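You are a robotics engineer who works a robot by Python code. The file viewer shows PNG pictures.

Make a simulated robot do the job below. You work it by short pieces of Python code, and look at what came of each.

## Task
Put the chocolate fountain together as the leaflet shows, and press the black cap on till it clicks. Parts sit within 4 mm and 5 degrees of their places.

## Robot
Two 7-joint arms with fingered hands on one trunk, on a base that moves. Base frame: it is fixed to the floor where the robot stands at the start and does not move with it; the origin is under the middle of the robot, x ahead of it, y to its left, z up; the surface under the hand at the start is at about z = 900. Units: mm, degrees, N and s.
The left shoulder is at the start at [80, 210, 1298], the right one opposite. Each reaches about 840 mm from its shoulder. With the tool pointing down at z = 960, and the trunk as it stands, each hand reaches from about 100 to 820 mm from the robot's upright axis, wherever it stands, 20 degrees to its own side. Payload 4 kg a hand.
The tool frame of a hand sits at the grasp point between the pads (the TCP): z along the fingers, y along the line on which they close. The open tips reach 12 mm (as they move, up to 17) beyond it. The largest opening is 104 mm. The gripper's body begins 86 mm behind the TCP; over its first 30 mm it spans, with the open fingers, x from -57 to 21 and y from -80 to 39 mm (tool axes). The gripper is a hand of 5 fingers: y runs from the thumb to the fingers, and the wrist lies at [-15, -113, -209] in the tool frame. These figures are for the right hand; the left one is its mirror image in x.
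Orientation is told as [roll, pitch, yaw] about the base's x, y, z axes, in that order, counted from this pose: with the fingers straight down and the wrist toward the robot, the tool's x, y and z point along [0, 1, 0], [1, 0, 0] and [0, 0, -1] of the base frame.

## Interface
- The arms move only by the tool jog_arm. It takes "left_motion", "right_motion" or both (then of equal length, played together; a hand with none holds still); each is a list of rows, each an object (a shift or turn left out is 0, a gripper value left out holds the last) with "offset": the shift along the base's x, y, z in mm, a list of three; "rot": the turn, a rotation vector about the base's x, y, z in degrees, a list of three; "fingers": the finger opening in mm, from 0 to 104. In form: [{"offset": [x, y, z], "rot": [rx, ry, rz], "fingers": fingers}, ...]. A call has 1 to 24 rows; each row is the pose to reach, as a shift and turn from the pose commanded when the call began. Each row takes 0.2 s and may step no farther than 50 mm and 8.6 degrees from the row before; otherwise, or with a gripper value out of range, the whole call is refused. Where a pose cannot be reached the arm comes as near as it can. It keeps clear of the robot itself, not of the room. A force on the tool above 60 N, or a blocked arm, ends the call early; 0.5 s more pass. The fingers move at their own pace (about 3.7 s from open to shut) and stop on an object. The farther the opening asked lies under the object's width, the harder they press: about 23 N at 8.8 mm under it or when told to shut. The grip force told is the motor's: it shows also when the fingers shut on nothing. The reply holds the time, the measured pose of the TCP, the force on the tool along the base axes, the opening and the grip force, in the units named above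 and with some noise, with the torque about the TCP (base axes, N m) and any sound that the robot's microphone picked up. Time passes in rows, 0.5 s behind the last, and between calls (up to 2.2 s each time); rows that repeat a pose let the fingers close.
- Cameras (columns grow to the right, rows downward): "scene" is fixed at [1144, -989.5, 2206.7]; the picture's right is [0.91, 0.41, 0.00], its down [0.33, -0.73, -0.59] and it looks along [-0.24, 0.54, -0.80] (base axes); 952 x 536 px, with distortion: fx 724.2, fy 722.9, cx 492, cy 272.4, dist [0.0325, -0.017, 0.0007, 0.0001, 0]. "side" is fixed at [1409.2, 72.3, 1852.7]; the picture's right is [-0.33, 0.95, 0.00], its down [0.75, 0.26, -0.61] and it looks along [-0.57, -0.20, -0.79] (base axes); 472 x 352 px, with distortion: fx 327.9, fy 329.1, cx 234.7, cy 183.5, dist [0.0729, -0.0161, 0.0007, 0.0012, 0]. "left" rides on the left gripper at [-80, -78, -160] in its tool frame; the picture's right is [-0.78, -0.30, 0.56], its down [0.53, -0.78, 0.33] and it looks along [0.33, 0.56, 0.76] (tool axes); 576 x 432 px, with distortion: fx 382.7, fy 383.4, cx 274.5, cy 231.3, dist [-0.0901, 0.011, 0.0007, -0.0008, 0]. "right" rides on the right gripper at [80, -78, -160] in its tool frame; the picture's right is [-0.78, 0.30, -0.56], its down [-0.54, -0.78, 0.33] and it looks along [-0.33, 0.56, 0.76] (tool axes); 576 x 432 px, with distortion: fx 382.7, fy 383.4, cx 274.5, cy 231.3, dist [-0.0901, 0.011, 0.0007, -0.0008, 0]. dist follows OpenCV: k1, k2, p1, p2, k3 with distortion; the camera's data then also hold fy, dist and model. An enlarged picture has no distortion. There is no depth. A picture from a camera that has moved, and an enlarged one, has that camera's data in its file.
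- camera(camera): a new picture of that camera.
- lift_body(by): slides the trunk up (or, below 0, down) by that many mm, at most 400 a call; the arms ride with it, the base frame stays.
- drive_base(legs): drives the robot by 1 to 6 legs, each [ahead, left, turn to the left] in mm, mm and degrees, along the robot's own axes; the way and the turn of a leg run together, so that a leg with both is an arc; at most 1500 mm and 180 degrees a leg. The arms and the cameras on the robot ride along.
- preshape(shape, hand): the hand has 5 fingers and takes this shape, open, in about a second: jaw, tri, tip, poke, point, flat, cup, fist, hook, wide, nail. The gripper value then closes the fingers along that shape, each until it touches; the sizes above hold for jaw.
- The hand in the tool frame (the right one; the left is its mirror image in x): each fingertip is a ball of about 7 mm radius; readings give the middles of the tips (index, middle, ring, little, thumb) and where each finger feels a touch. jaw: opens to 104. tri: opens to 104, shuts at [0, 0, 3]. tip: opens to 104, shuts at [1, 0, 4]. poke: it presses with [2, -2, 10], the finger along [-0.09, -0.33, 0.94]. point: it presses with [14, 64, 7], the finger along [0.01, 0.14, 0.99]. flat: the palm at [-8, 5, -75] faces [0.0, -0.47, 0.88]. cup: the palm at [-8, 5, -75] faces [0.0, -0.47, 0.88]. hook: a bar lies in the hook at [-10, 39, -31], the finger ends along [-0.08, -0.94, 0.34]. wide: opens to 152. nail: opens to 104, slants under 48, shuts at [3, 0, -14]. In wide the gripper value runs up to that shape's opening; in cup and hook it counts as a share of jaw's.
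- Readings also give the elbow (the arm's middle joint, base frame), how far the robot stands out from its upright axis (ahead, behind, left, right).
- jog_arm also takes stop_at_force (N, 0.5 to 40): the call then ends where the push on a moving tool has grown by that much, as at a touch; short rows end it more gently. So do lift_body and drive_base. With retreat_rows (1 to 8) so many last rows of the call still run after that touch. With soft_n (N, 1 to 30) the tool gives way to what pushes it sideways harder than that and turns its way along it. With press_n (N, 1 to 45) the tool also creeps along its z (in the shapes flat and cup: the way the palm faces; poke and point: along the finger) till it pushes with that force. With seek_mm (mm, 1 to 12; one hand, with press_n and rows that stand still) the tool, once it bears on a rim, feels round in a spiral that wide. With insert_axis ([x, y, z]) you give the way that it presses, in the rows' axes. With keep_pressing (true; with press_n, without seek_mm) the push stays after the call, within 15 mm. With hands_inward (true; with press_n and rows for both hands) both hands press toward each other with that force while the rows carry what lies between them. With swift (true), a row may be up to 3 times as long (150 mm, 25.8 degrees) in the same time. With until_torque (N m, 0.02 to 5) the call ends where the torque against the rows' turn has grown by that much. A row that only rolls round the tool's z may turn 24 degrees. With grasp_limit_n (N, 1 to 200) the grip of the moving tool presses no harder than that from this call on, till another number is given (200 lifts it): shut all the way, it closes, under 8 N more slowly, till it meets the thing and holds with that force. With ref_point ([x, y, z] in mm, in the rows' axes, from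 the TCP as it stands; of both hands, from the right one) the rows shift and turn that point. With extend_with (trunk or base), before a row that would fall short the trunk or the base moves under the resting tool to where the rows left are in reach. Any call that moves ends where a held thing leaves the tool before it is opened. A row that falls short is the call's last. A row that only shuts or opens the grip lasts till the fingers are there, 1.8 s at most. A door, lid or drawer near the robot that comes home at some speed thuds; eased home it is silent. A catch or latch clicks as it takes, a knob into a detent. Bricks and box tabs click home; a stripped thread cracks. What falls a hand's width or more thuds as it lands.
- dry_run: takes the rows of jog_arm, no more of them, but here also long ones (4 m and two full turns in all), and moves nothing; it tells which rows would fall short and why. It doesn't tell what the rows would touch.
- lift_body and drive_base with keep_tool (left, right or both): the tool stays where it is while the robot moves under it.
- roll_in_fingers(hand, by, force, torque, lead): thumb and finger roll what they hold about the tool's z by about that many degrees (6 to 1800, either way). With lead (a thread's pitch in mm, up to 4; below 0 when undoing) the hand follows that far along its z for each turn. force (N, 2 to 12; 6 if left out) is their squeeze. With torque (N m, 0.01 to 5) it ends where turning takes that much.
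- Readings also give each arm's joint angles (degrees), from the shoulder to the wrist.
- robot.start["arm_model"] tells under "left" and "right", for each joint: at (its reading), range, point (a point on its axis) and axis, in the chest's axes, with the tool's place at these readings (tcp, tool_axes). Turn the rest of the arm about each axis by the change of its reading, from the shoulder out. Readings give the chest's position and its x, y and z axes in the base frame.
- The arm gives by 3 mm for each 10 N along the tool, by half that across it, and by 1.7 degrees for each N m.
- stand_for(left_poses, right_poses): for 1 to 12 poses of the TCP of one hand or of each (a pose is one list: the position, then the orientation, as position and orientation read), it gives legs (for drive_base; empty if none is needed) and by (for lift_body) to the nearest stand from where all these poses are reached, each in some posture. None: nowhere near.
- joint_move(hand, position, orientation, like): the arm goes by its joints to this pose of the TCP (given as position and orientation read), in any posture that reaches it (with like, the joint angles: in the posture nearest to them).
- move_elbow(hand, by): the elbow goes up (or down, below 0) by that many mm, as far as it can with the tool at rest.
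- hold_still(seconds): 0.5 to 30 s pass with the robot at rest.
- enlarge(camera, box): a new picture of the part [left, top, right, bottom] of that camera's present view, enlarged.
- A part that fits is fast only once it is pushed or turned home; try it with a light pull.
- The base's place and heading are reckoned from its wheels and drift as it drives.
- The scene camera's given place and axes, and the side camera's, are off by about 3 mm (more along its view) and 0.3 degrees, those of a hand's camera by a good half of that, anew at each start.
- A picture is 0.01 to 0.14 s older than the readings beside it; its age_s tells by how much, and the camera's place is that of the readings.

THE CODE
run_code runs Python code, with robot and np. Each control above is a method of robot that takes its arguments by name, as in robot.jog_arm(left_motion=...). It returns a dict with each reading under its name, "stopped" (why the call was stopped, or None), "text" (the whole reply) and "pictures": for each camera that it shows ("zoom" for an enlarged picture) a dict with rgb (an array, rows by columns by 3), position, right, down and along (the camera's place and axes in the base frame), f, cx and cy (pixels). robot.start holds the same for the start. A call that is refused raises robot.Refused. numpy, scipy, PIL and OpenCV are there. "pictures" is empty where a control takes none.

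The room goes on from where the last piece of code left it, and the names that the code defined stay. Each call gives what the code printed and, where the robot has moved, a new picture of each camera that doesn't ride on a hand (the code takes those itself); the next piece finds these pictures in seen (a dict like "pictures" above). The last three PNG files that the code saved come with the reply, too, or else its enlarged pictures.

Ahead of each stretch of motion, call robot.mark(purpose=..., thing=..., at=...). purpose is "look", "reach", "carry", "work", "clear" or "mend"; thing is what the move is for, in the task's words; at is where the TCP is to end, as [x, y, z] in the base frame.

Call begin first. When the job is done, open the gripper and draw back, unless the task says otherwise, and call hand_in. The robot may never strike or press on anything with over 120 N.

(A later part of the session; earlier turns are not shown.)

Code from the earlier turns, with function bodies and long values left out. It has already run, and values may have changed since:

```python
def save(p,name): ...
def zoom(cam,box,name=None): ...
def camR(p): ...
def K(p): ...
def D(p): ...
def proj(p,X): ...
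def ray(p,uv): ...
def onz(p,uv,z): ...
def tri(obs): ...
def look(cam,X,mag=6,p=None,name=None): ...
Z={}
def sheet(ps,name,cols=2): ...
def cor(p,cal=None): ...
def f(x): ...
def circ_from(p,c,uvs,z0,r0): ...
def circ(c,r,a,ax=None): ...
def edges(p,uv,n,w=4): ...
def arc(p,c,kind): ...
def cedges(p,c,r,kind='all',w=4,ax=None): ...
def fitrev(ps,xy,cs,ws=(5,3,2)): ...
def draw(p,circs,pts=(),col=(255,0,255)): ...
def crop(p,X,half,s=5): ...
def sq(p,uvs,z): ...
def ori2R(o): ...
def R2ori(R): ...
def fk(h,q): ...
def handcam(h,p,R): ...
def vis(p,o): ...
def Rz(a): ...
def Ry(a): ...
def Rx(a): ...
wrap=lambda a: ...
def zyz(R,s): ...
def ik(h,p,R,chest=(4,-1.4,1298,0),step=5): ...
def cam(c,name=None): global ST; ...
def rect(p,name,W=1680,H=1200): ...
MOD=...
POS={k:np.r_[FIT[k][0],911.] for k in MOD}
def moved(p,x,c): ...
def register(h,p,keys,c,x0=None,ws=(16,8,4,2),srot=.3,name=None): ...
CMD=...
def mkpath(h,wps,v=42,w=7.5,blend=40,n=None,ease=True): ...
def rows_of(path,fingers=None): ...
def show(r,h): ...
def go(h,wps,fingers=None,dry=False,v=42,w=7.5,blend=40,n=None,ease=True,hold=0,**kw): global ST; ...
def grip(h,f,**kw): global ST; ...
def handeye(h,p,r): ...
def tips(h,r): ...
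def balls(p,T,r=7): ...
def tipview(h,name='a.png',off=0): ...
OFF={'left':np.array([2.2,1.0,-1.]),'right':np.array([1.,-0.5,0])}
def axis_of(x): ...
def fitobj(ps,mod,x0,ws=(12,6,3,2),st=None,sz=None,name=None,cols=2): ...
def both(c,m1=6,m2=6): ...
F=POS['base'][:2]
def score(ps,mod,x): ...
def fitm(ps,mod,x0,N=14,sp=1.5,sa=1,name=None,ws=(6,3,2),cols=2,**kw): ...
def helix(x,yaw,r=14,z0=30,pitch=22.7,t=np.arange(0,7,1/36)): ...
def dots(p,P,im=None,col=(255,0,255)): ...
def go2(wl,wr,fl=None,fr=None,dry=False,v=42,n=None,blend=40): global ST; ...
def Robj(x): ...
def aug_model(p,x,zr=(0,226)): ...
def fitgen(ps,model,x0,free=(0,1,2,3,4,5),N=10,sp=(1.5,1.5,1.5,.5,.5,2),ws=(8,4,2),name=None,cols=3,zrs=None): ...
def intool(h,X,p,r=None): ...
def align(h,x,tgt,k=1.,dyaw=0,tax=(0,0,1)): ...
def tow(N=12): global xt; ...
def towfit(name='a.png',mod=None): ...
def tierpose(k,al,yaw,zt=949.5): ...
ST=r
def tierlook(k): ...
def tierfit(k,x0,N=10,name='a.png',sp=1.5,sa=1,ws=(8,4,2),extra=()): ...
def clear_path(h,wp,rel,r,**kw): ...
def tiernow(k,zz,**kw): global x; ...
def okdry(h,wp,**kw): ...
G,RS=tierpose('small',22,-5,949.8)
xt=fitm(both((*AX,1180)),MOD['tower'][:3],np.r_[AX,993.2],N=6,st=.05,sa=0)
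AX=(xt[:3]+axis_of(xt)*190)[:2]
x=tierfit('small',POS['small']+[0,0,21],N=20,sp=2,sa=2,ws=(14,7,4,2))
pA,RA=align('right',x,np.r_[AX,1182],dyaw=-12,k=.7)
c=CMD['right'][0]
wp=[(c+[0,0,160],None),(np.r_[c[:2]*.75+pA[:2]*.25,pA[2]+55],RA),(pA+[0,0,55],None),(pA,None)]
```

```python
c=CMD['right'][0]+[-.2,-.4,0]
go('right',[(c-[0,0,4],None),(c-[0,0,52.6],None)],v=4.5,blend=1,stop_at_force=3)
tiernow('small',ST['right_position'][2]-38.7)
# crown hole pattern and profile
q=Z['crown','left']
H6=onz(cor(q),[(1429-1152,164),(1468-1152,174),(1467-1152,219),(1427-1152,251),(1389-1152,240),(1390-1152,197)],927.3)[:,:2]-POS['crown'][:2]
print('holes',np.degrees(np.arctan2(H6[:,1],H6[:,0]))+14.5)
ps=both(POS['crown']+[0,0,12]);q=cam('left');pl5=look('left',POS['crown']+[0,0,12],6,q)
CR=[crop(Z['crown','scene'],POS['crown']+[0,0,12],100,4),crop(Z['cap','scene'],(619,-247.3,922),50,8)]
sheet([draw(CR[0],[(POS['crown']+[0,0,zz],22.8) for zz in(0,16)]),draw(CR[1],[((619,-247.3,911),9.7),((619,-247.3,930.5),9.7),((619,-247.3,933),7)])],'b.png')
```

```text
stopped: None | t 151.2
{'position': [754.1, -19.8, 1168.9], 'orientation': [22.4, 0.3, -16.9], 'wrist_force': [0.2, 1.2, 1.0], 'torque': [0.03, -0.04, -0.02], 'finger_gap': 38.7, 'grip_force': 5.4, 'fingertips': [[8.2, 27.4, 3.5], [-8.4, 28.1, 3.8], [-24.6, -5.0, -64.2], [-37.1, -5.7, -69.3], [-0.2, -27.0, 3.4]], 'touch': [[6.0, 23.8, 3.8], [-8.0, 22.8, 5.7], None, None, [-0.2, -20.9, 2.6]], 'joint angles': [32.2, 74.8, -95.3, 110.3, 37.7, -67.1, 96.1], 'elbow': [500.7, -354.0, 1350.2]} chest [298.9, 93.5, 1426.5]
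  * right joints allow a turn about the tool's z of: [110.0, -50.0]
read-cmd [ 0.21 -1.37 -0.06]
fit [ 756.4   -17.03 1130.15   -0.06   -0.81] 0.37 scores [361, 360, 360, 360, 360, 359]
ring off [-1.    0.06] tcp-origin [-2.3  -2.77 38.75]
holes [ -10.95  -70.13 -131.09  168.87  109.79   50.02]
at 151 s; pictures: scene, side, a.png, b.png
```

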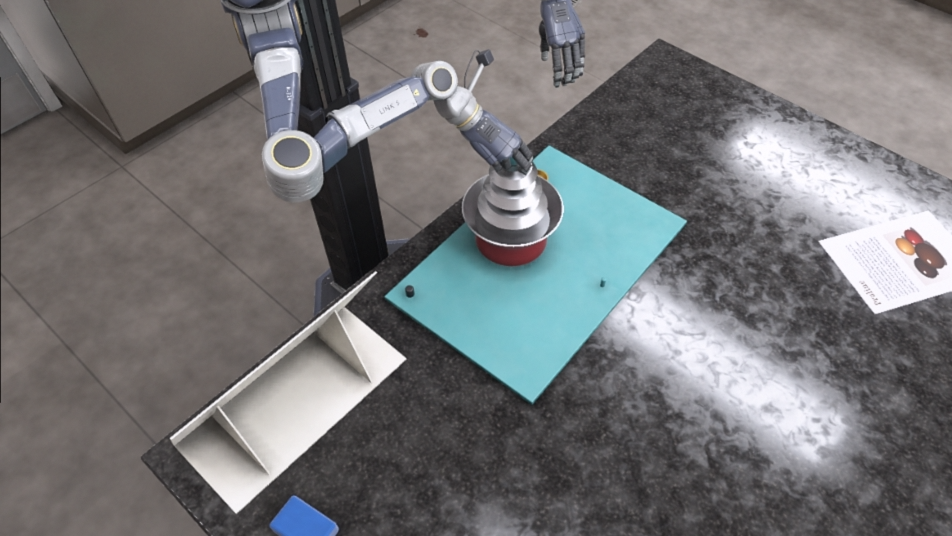

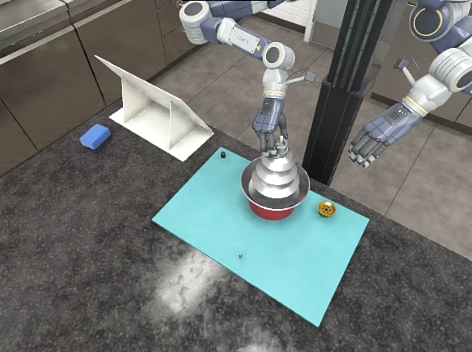

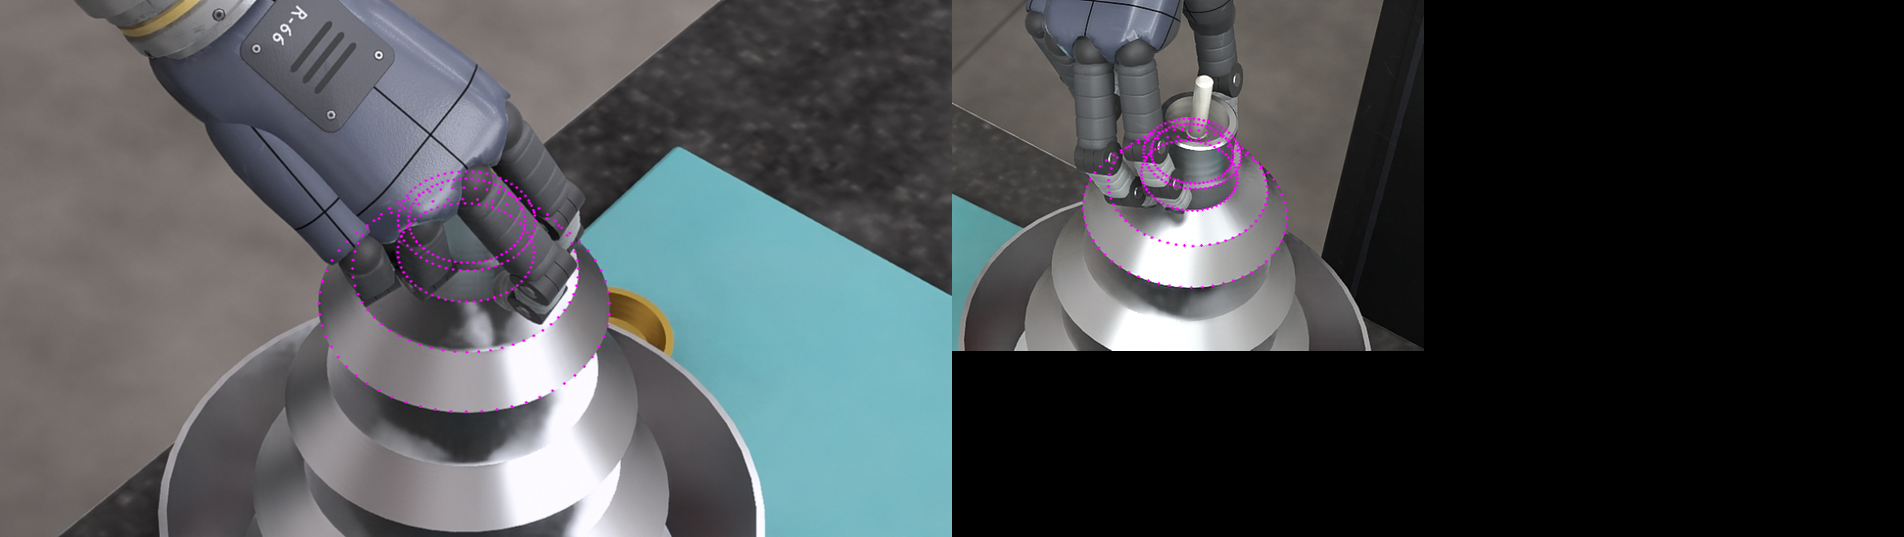

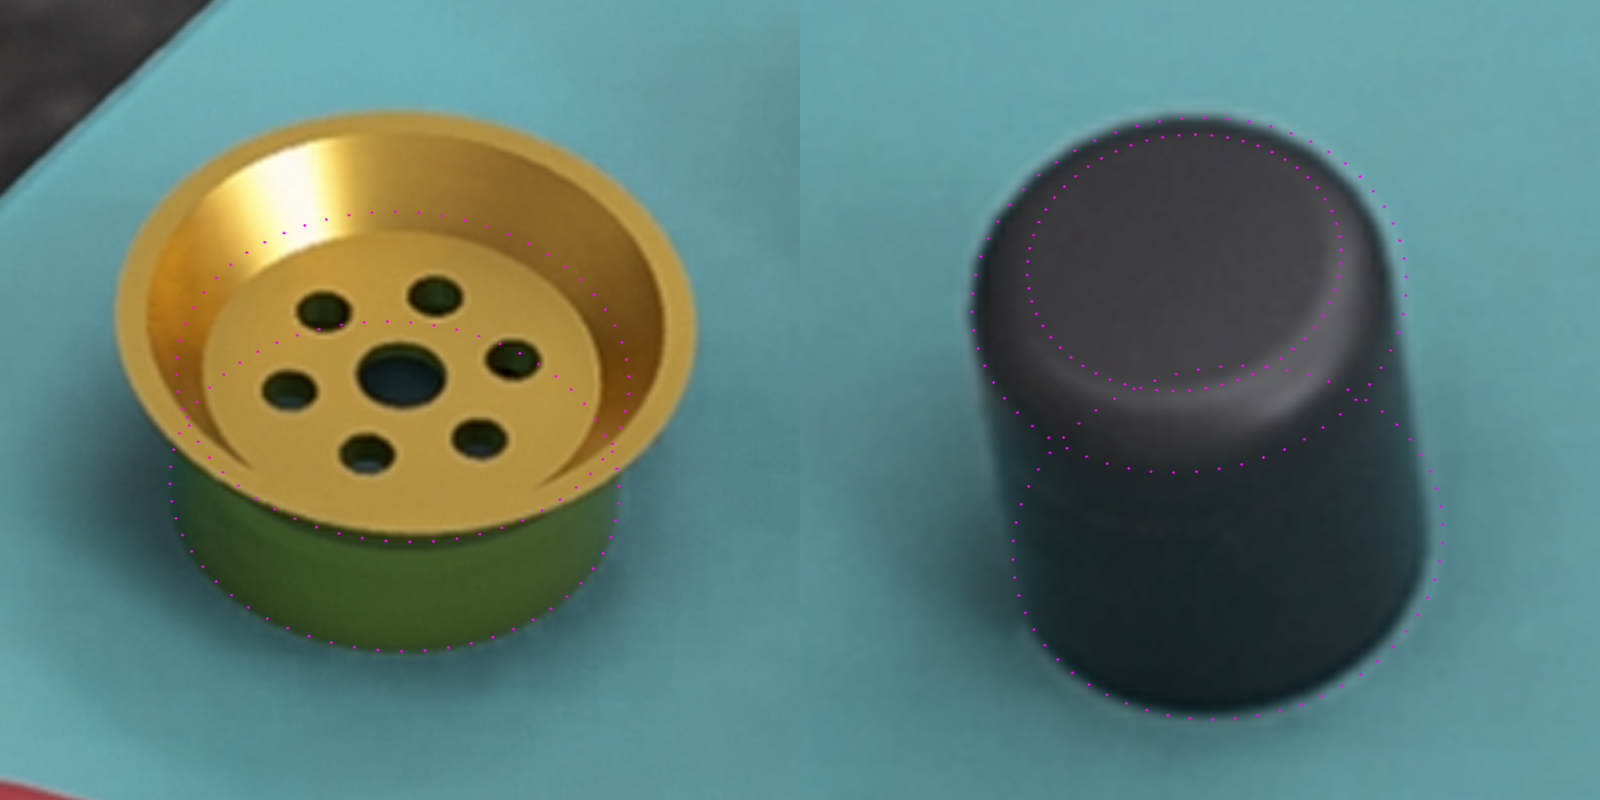

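```python
CAP=np.array([618.75,-247.45]);RC=ori2R([0,0,-25]);GC=np.r_[CAP,930]-RC@[0,1.0,0]-OFF['right']
OFF['left']=np.array([1.0,.8,-.5])
RK=ori2R([0,0,-28]);GK=np.r_[POS['crown'][:2],937]-RK@[2,0.3,0]-OFF['left']
c=CMD['right'][0]
wr=[(c+[-12,-42,26],None),(c+[-45,-125,30],None),(GC+[0,0,150],RC),(GC+[0,0,45],None)]
wl=[(GK+[0,10,160],RK),(GK+[0,0,25],None)]
if go2(wl,wr,72,36,dry=True,v=32,blend=30):
    robot.mark(purpose='clear',thing='small tier',at=(c+[-45,-125,30]).tolist())
    grip('right',62)
    robot.mark(purpose='reach',thing='crown',at=GK.tolist())
    go2(wl,wr,72,None,v=32,blend=30)
    tiernow('small',1130.2,name='b.png')
    q=cam('left','l.png');xr,m=register('left',q,['crown'],POS['crown']+[0,0,22],srot=.15,ws=(20,10,5,3,2));print(xr,m)
    X=POS['crown']+[0,0,22.5];print('in tool',intool('left',X-xr[:3],q),RK.T@(X-ST['left_position']-OFF['left']))
    p=cam('right','r.png')
```

```text
15 every row is in reach
left fingertips at the last pose, as now bent (base frame): [[775.0, 140.0, 960.0], [784.0, 155.0, 960.0], [791.0, 170.0, 963.0], [800.0, 182.0, 977.0], [702.0, 186.0, 961.0]]
right fingertips at the last pose, as now bent (base frame): [[646.0, -253.0, 970.0], [639.0, -269.0, 970.0], [602.0, -269.0, 1038.0], [596.0, -280.0, 1043.0], [593.0, -238.0, 971.0]]
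stopped: None | t 152.6
{'position': [753.8, -19.9, 1168.8], 'orientation': [22.3, 0.4, -16.9], 'wrist_force': [-0.8, -0.1, -0.6], 'mean force': [0.41, 0.19, 0.1], 'torque': [0.04, 0.03, 0.01], 'finger_gap': 63.9, 'grip_force': 0.1, 'fingertips': [[9.7, 37.8, 4.4], [-9.9, 38.6, 4.1], [-24.1, -7.3, -56.6], [-35.8, -8.7, -63.7], [0.3, -38.9, 3.0]], 'joint angles': [32.2, 74.8, -95.3, 110.3, 37.8, -67.1, 96.0], 'elbow': [500.7, -354.0, 1350.2]} chest [298.3, 93.2, 1427.4]
  * right joints allow a turn about the tool's z of: [110.0, -50.0]
stopped: None | t 156.8
{'position': [740.7, 163.4, 963.8], 'orientation': [-0.2, 0.2, -27.9], 'wrist_force': [0.1, -0.6, 0.3], 'torque': [0.01, -0.01, -0.02], 'finger_gap': 72.0, 'grip_force': 0.1, 'fingertips': [[-6.0, 41.1, 3.6], [11.4, 42.9, 4.3], [27.4, 43.5, 0.8], [43.7, 44.7, -12.8], [0.4, -42.9, 2.2]], 'joint angles': [91.3, 35.9, -122.3, 103.5, 14.6, -48.9, 26.2], 'elbow': [449.4, 458.3, 1193.4]} chest [297.3, 91.6, 1428.5]
  * left joints allow a turn about the tool's z of: [30.0, -110.0]
  * right joints allow a turn about the tool's z of: [80.0, -340.0]
read-cmd [-1.33  1.01  1.3 ]
stopped: None | t 156.8
{'position': [616.4, -249.5, 973.7], 'orientation': [0.0, 0.1, -24.6], 'wrist_force': [0.4, 0.1, -0.5], 'torque': [0.02, -0.03, 0.0], 'finger_gap': 64.0, 'grip_force': 0.0, 'fingertips': [[9.7, 37.8, 4.4], [-9.9, 38.6, 4.1], [-24.1, -7.3, -56.6], [-36.2, -7.6, -61.6], [0.3, -38.9, 3.0]], 'joint angles': [76.3, 62.0, -133.4, 108.3, 3.5, -54.4, 85.9], 'elbow': [302.1, -400.2, 1303.7]} chest [297.3, 91.6, 1428.5]
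  * left joints allow a turn about the tool's z of: [30.0, -110.0]
  * right joints allow a turn about the tool's z of: [80.0, -340.0]
read-cmd [-0.24 -2.47 -1.3 ]
fit [ 756.49  -17.44 1129.81   -0.21    0.04] 0.24 scores [548, 548, 548, 548, 548, 548]
ring off [-0.96 -0.04] tcp-origin [-140.09 -232.06 -156.11]
[-0.2  -0.1  -2.46 -0.06 -0.01  0.  ] 0.02165467487035907
in tool [ 1.73  2.43 30.18] [ 1.73  1.95 29.8 ]
at 157 s; pictures: scene, side, b.png, l.png, r.png
```

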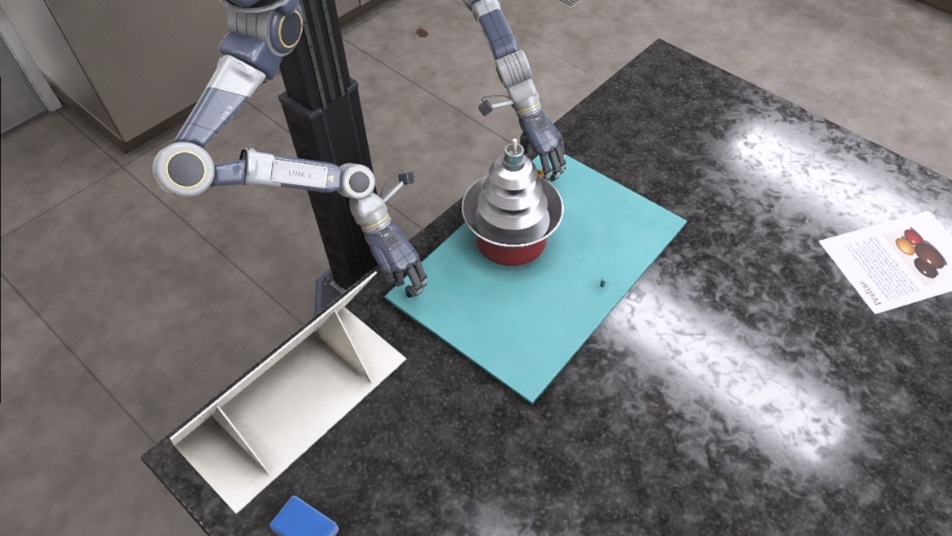

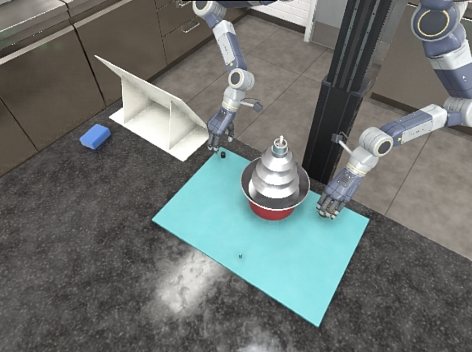

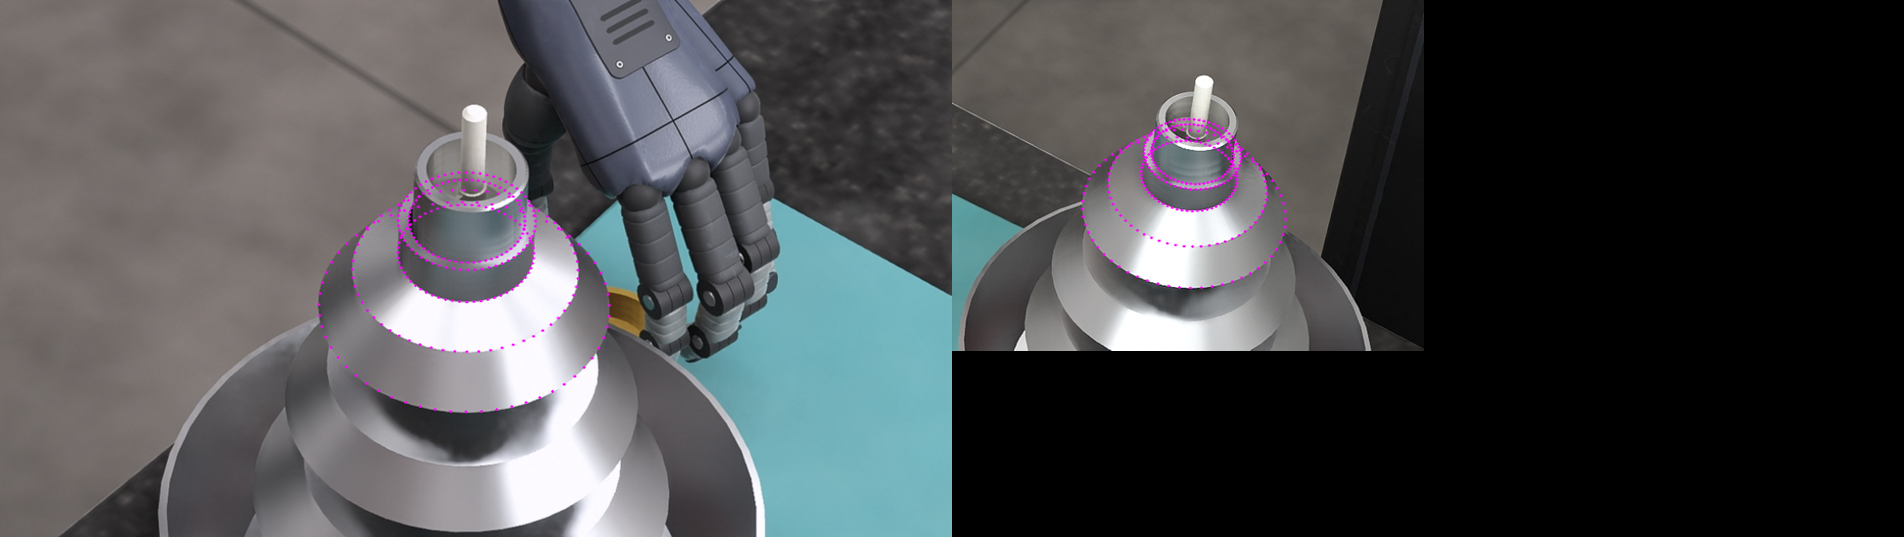

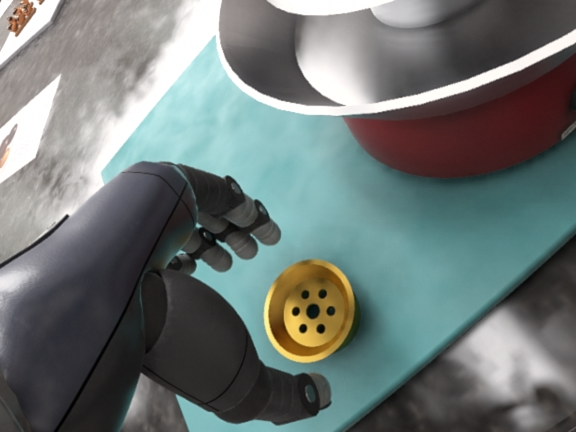

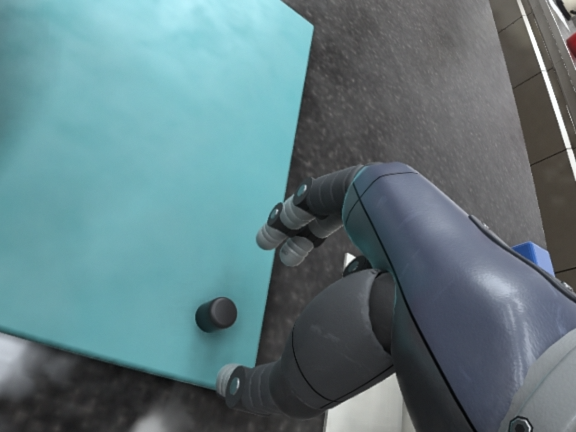

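```python
go('left',[(CMD['left'][0]+RK@[-.3,2.1,26.9],None)],v=14)
grip('left',47,grasp_limit_n=4.5)
def crown_hand(x0,name='l.png',**kw):
    q=cam('left');zq=look('left',np.array(x0[:3])+[0,0,20],3,q)
    xk=fitm([zq],MOD['crown']+[(16.3,20,'far')],x0,N=10,ws=(24,12,6,3,2),name=name,cols=1,**kw)
    print('rim in tool',intool('left',xk[:3]+axis_of(xk)*24.3,q));return xk
xk=crown_hand(POS['crown']+[0,0,2])
if sum(t is not None for t in ST.get('left_touch',[]))>=2:
    robot.mark(purpose='carry',thing='crown',at=[*AX,1208])
    go('left',[(CMD['left'][0]+[0,0,22],None)],v=11)
    xk=crown_hand(xk+[0,0,22,0,0],'l2.png')
sheet(both(POS['crown']+[0,0,40]),'a.png')
```

```text
stopped: None | t 157.7
{'position': [741.1, 163.1, 938.2], 'orientation': [-0.2, 0.1, -28.0], 'wrist_force': [-0.5, -0.3, -0.1], 'torque': [-0.05, 0.01, 0.0], 'finger_gap': 72.0, 'grip_force': 0.1, 'fingertips': [[-6.0, 41.1, 3.6], [11.4, 42.9, 4.3], [27.4, 43.5, 0.8], [43.7, 44.7, -12.8], [0.4, -42.9, 2.2]], 'joint angles': [91.4, 34.3, -124.0, 98.7, 12.6, -44.7, 26.6], 'elbow': [449.3, 450.8, 1184.6]} chest [297.3, 91.5, 1428.5]
  * left joints allow a turn about the tool's z of: [30.0, -100.0]
read-cmd [-2.64  1.96  2.6 ]
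stopped: None | t 158.8
{'position': [741.6, 163.4, 937.8], 'orientation': [-0.2, 0.0, -28.0], 'wrist_force': [0.5, 0.1, -0.4], 'mean force': [0.21, 0.07, 0.38], 'torque': [0.01, 0.02, -0.01], 'finger_gap': 51.7, 'grip_force': 4.1, 'fingertips': [[-6.3, 34.5, 4.3], [11.0, 33.8, 4.2], [26.9, 29.1, 1.1], [42.9, 31.2, -12.8], [0.2, -33.4, 2.9]], 'touch': [[-5.5, 29.1, 2.4], [9.2, 27.8, 2.1], None, None, [-1.6, -27.0, 2.8]], 'joint angles': [91.4, 34.3, -123.9, 98.5, 12.7, -44.6, 26.6], 'elbow': [449.3, 450.8, 1184.6]} chest [297.2, 91.5, 1428.5]
  * left joints allow a turn about the tool's z of: [30.0, -100.0]
fit [743.59 164.53 914.47  -0.12  -0.13] 0.03 scores [324, 324, 324, 324, 324, 324]
rim in tool [2.65 0.6  2.04]
stopped: None | t 159.9
{'position': [741.4, 162.9, 960.3], 'orientation': [-0.2, 0.0, -27.9], 'wrist_force': [0.0, 0.2, -0.9], 'torque': [0.02, -0.02, 0.01], 'finger_gap': 48.2, 'grip_force': 3.5, 'fingertips': [[-5.5, 31.3, 4.5], [10.6, 31.4, 4.2], [27.3, 26.2, 1.2], [43.3, 28.6, -11.3], [0.0, -32.0, 2.7]], 'touch': [[-4.7, 27.3, -0.3], [9.0, 25.8, 1.3], None, None, [-1.3, -26.2, 2.4]], 'joint angles': [91.0, 35.7, -122.5, 102.5, 14.3, -48.1, 26.4], 'elbow': [450.7, 457.6, 1193.2]} chest [297.3, 91.6, 1428.5]
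  * left joints allow a turn about the tool's z of: [30.0, -110.0]
read-cmd [-2.34  1.76  2.7 ]
fit [748.5  163.59 939.26  -6.04   5.25] 0.23 scores [318, 318, 316, 315, 91, 76]
rim in tool [ 2.92  2.35 -2.21]
at 160 s; pictures: scene, side, l.png, l2.png, a.png
```

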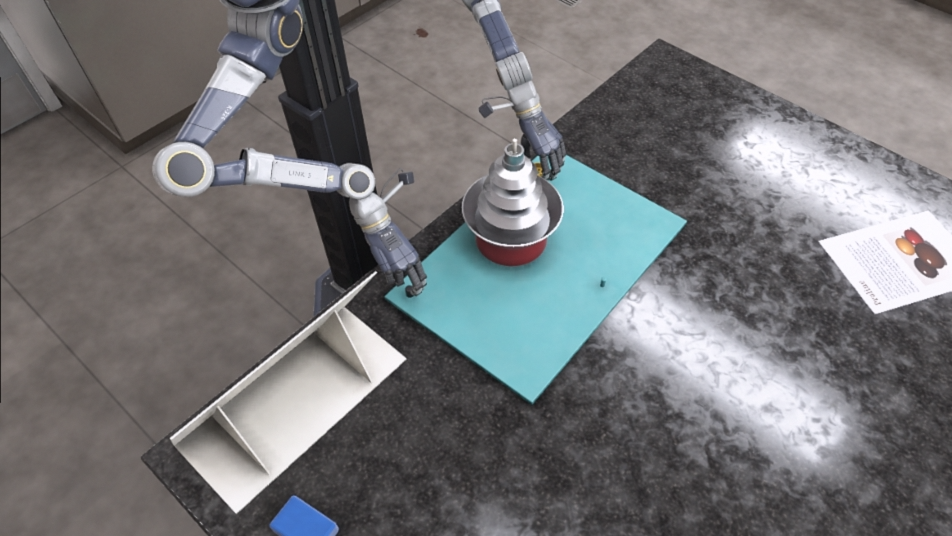

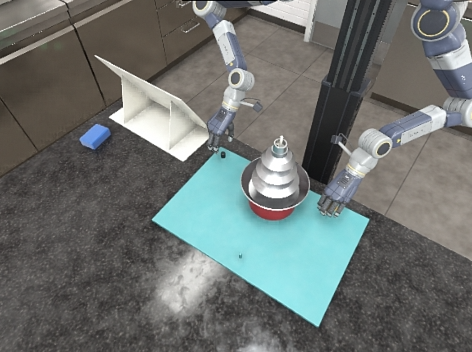

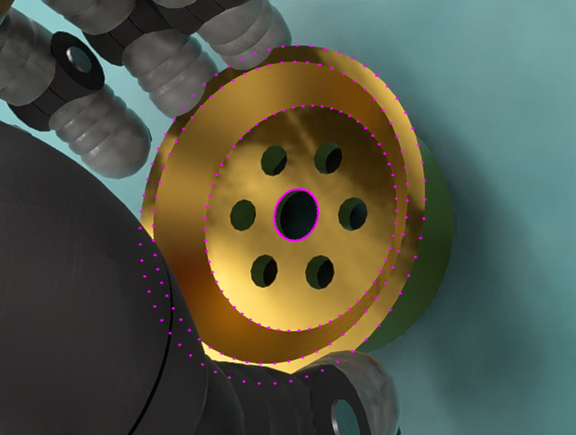

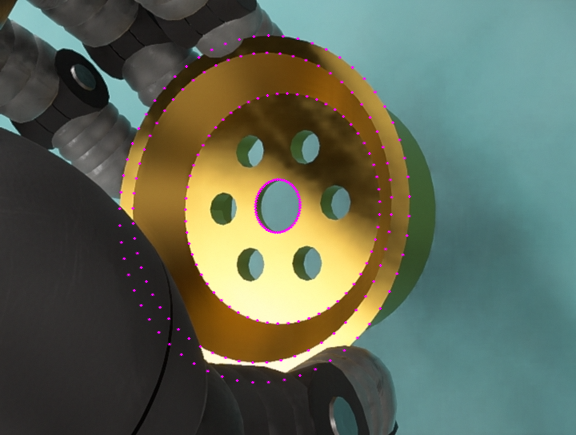

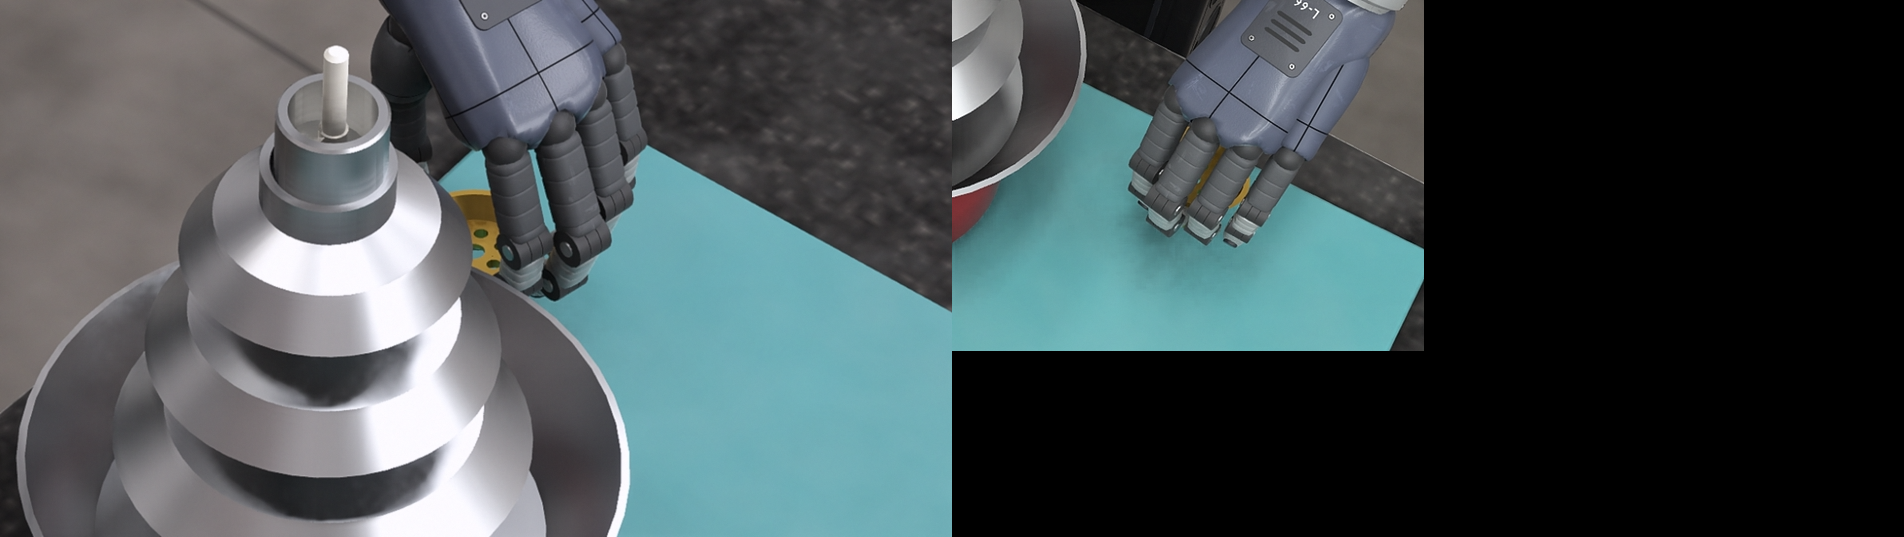

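```python
xk=crown_hand(xk,'l2.png')
xt=fitm(both((*AX,1190)),MOD['tower'][:2],np.r_[AX,993.2],N=6,st=.05,sa=0);AX=xt[:2].copy()
def pinfit(lo=208):
    xa=fitgen(both((*F,1200)),aug_model,np.r_[F,994.0,0,0,-13],free=(0,1,2),zrs=[(lo,230)]*2,N=6);return xa[:2]
PIN=pinfit();print(AX,PIN)
print(robot.camera(camera='left')['text'])
```

```text
fit [748.5  163.61 939.21  -6.01   5.23] 0.24 scores [315, 315, 315, 315, 315, 315]
rim in tool [ 2.94  2.35 -2.17]
fit [757.35 -17.38 993.24   0.    -0.  ] 0.17 scores [269, 269, 269, 268, 268, 268]
fit [757.48 -16.78 993.75   0.     0.   -13.  ] [88, 88, 88, 87, 87, 87]
[757.35 -17.38] [757.48 -16.78]
taken
at 160 s; pictures: l2.png
```

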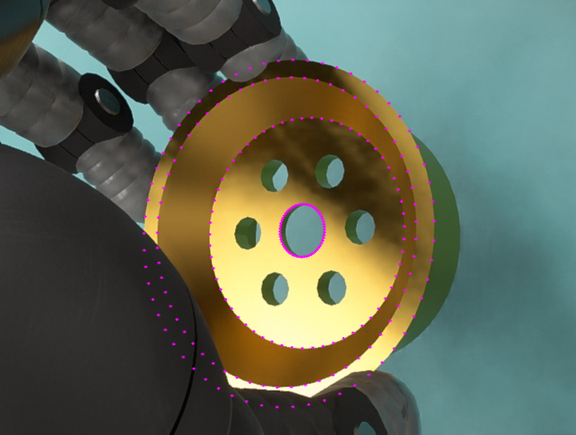

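```python
def crown_world(xk):
    q=cam('left');R=ori2R(ST['left_orientation']);w=xk.copy();w[:3]=np.array(ST['left_position'])+OFF['left']+R@intool('left',xk[:3],q);return w
xw=crown_world(xk);a0=ori2R(ST['left_orientation']).T@axis_of(xk)
pA,RA=align('left',xw,xw[:3]+[0,4,40])
go('left',[(pA,RA)],v=14,w=4)
xk=crown_hand(np.r_[xk[:3]+[0,4,40],0,0],'l.png');a1=ori2R(ST['left_orientation']).T@axis_of(xk);print(a0,a1)
if np.degrees(np.arccos(min(1,a0@a1)))<2:
    xw=crown_world(xk);pA,RA=align('left',xw,np.r_[PIN,1213],dyaw=-19.4);c=CMD['left'][0]
    wp=[(c+[0,0,120],None),(np.r_[c[:2]*.7+pA[:2]*.3,pA[2]+26],RA),(pA+[0,0,26],None),(pA,None)]
    if okdry('left',wp,v=28,blend=45):
        go('left',wp,v=28,blend=45)
        xk=crown_hand(np.r_[PIN,1215,0,0],'l.png')
        sheet(both((*AX,1220)),'a.png')
```

```text
stopped: None | t 162.0
{'position': [743.2, 164.7, 999.9], 'orientation': [1.6, 7.3, -27.8], 'wrist_force': [0.4, -1.2, 0.0], 'torque': [0.01, -0.01, -0.04], 'finger_gap': 47.0, 'grip_force': 2.1, 'fingertips': [[-5.5, 31.5, 4.3], [10.9, 31.4, 4.3], [27.3, 26.2, 1.2], [43.4, 28.2, -12.1], [0.4, -31.4, 3.0]], 'touch': [[-5.4, 28.4, -0.3], [9.1, 26.8, 0.6], None, None, [-1.5, -25.4, 1.6]], 'joint angles': [79.7, 36.7, -108.9, 106.9, 21.3, -65.8, 24.1], 'elbow': [487.6, 450.6, 1192.4]} chest [297.3, 91.6, 1428.5]
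  * left joints allow a turn about the tool's z of: [200.0, -80.0]
read-cmd [-2.86  1.58  1.82]
fit [747.12 167.12 978.05   0.02   1.46] 0.24 scores [307, 307, 307, 307, 307, 307]
rim in tool [ 3.05  3.05 -2.31]
[ 0.03 -0.13 -0.99] [ 0.05 -0.14 -0.99]
every row is in reach
stopped: None | t 166.6
{'position': [751.5, -17.0, 1236.6], 'orientation': [2.9, 7.9, -46.9], 'wrist_force': [0.4, 0.5, -0.8], 'torque': [0.03, 0.01, 0.0], 'finger_gap': 47.1, 'grip_force': 1.3, 'fingertips': [[-5.5, 31.5, 4.3], [11.0, 31.0, 3.7], [27.3, 26.2, 1.2], [43.4, 28.2, -12.1], [-0.1, -32.9, 3.2]], 'touch': [[-5.4, 27.3, -0.2], [9.2, 25.3, 0.7], None, None, [-0.9, -26.2, 2.9]], 'joint angles': [19.1, 71.1, -65.5, 99.9, 53.3, -94.5, 33.9], 'elbow': [702.4, 315.1, 1324.7]} chest [297.7, 90.8, 1427.5]
  * left joints allow a turn about the tool's z of: [130.0, -140.0]
read-cmd [-3.41  1.7   2.63]
fit [ 757.95  -16.53 1214.23   -0.04    0.44] 0.24 scores [285, 284, 284, 284, 284, 284]
rim in tool [ 2.78  1.77 -1.44]
at 167 s; pictures: scene, side, l.png, a.png
```

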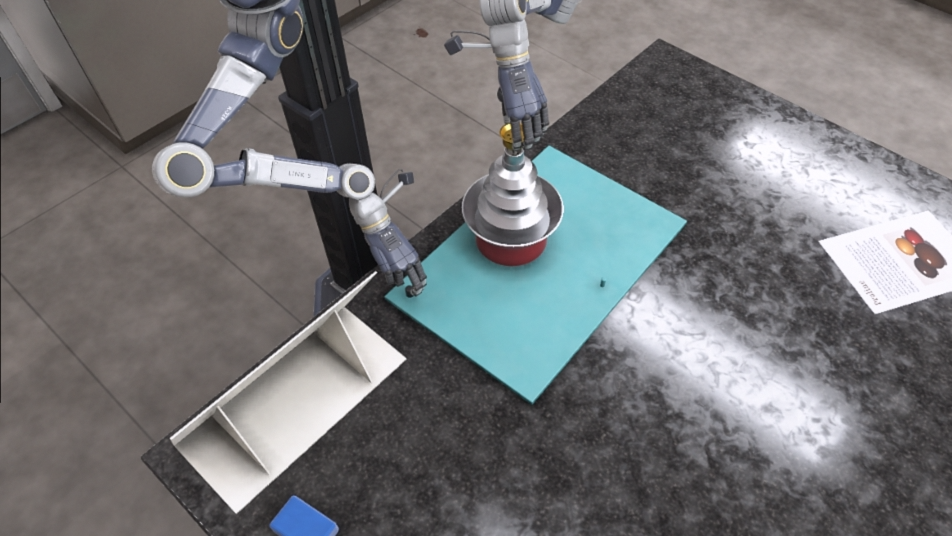

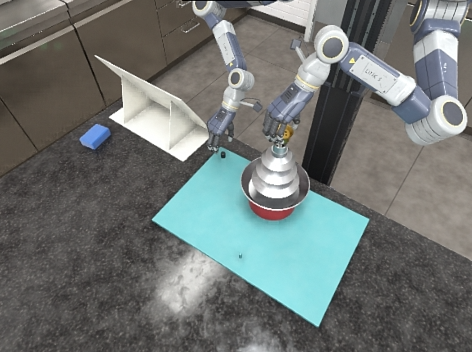

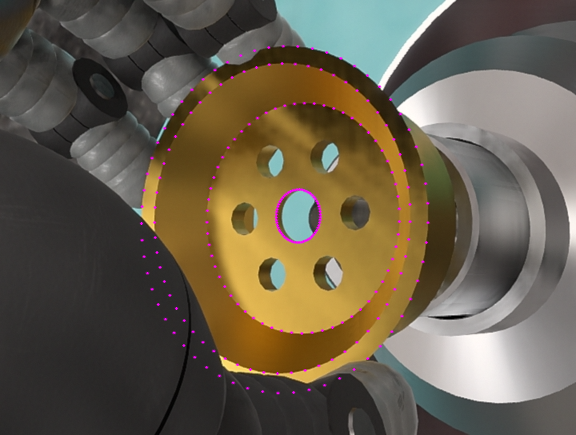

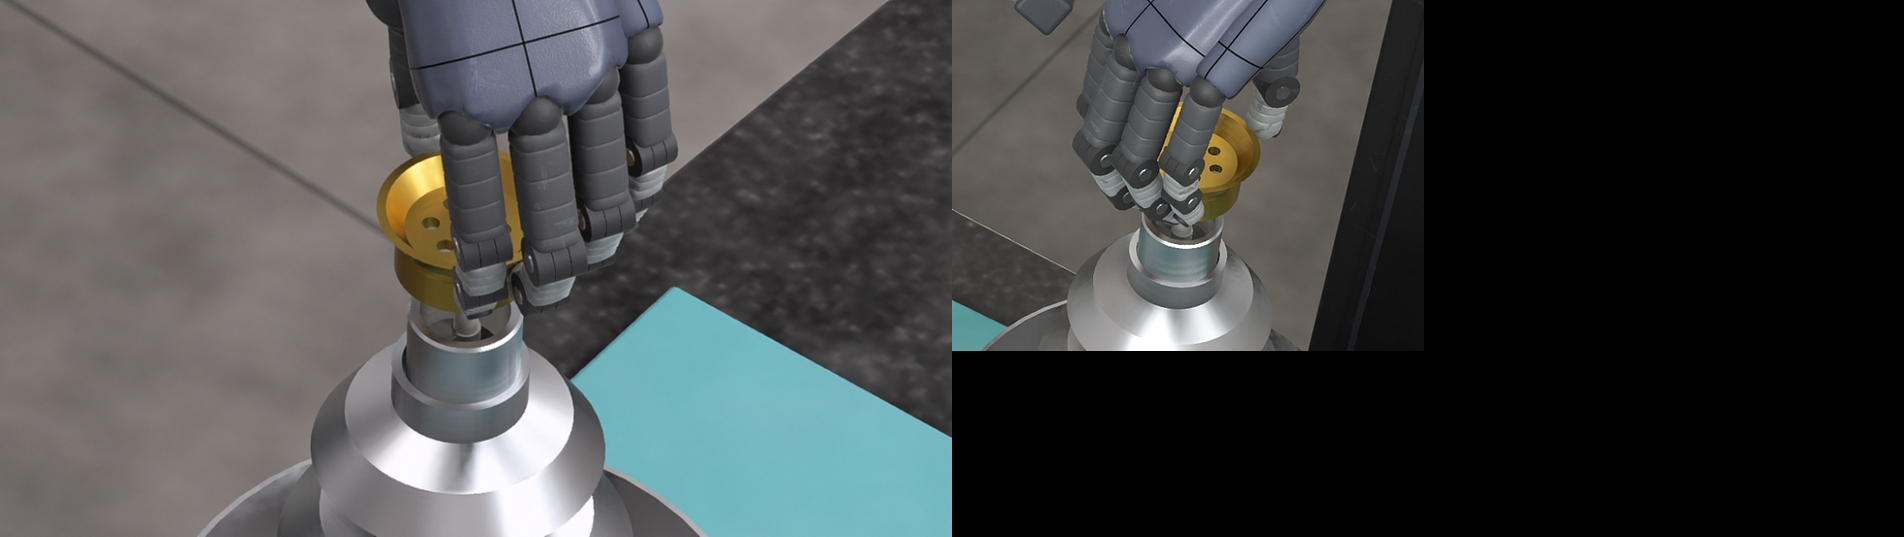

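```python
MK=MOD['crown'][:2]+[(16.3,20,'far'),(0,22.8,'near')]
def crown_now(zz):
    global xk
    ps=both((*AX,zz+12));xk=fitm(ps,MK,np.r_[PIN,zz,0,0],N=14,sp=1.2,sa=1)
    sheet([draw(crop(p,(*AX,zz+12),h,s),[(xk[:3]+axis_of(xk)*m[0],m[1],axis_of(xk)) for m in MK]) for p,h,s in zip(ps,(120,96),(4,5))],'a.png')
    print('hole off pin',(xk[:3]+axis_of(xk)*13)[:2]-PIN,'tcp-origin',np.array(ST['left_position'])-xk[:3])
crown_now(1213)
```

```text
fit [ 756.48  -17.04 1213.94   -0.05    0.29] 0.25 scores [343, 343, 343, 342, 342, 341]
hole off pin [-1.01 -0.19] tcp-origin [-4.98  0.04 22.66]
at 167 s; pictures: a.png
```

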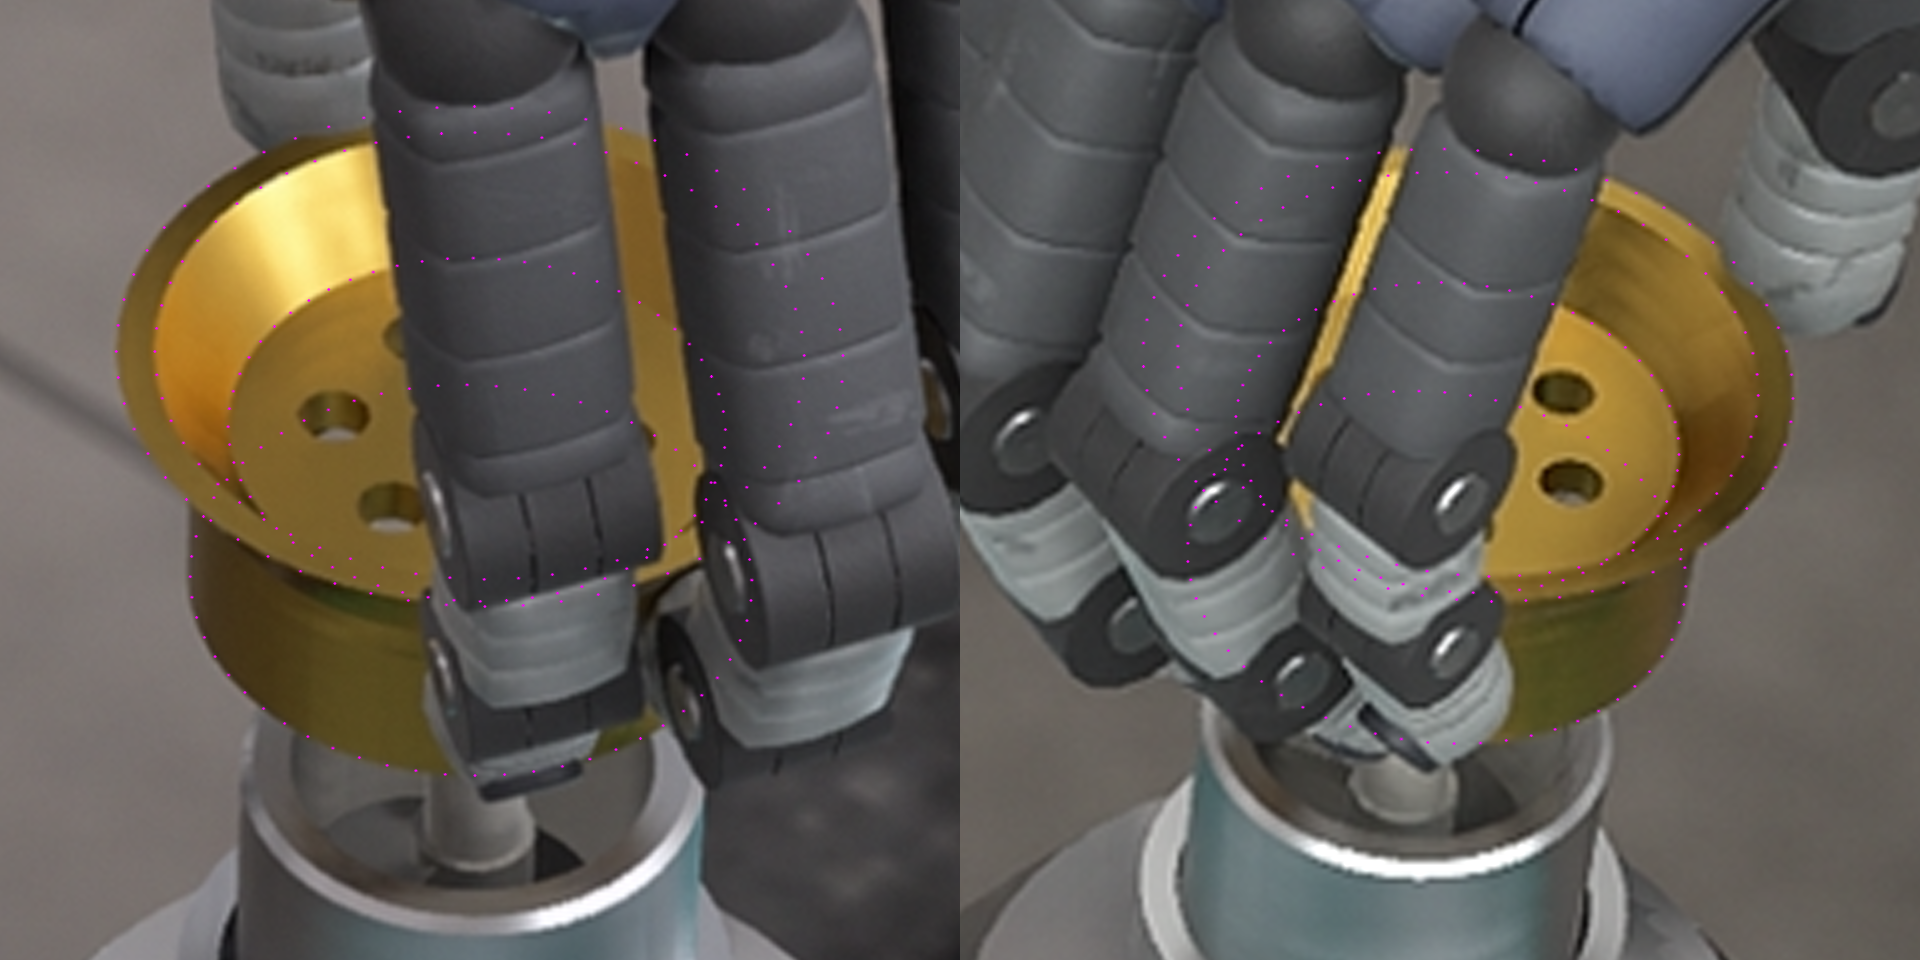

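```python
c=CMD['left'][0]+[1.0,.1,0]
go('left',[(c-[0,0,3],None),(c-[0,0,15],None)],v=3.5,blend=1,stop_at_force=2)
crown_now(ST['left_position'][2]-22.7);q=cam('left');look('left',(*AX,1215),3,q,'l.png')
```

```text
stopped: None | t 168.3
{'position': [753.8, -15.8, 1219.8], 'orientation': [2.9, 7.9, -46.9], 'wrist_force': [0.3, 0.2, -1.4], 'torque': [-0.03, -0.02, 0.02], 'finger_gap': 47.1, 'grip_force': 0.8, 'fingertips': [[-5.5, 31.5, 4.3], [11.0, 31.0, 3.7], [27.3, 26.2, 1.2], [43.4, 28.2, -12.1], [-0.1, -32.9, 3.2]], 'touch': [[-5.3, 26.9, -0.4], [8.6, 26.1, 0.6], None, None, [-0.9, -26.0, 3.7]], 'joint angles': [20.0, 68.9, -67.1, 100.1, 51.4, -92.8, 33.4], 'elbow': [698.9, 318.9, 1314.8]} chest [297.7, 90.8, 1427.5]
  * left joints allow a turn about the tool's z of: [130.0, -140.0]
read-cmd [-2.11  2.8   0.83]
fit [ 757.48  -15.84 1197.72   -0.02    0.35] 0.26 scores [338, 337, 337, 337, 337, 335]
hole off pin [-0.    1.02] tcp-origin [-3.68  0.04 22.08]
at 168 s; pictures: scene, side, a.png, l.png
```

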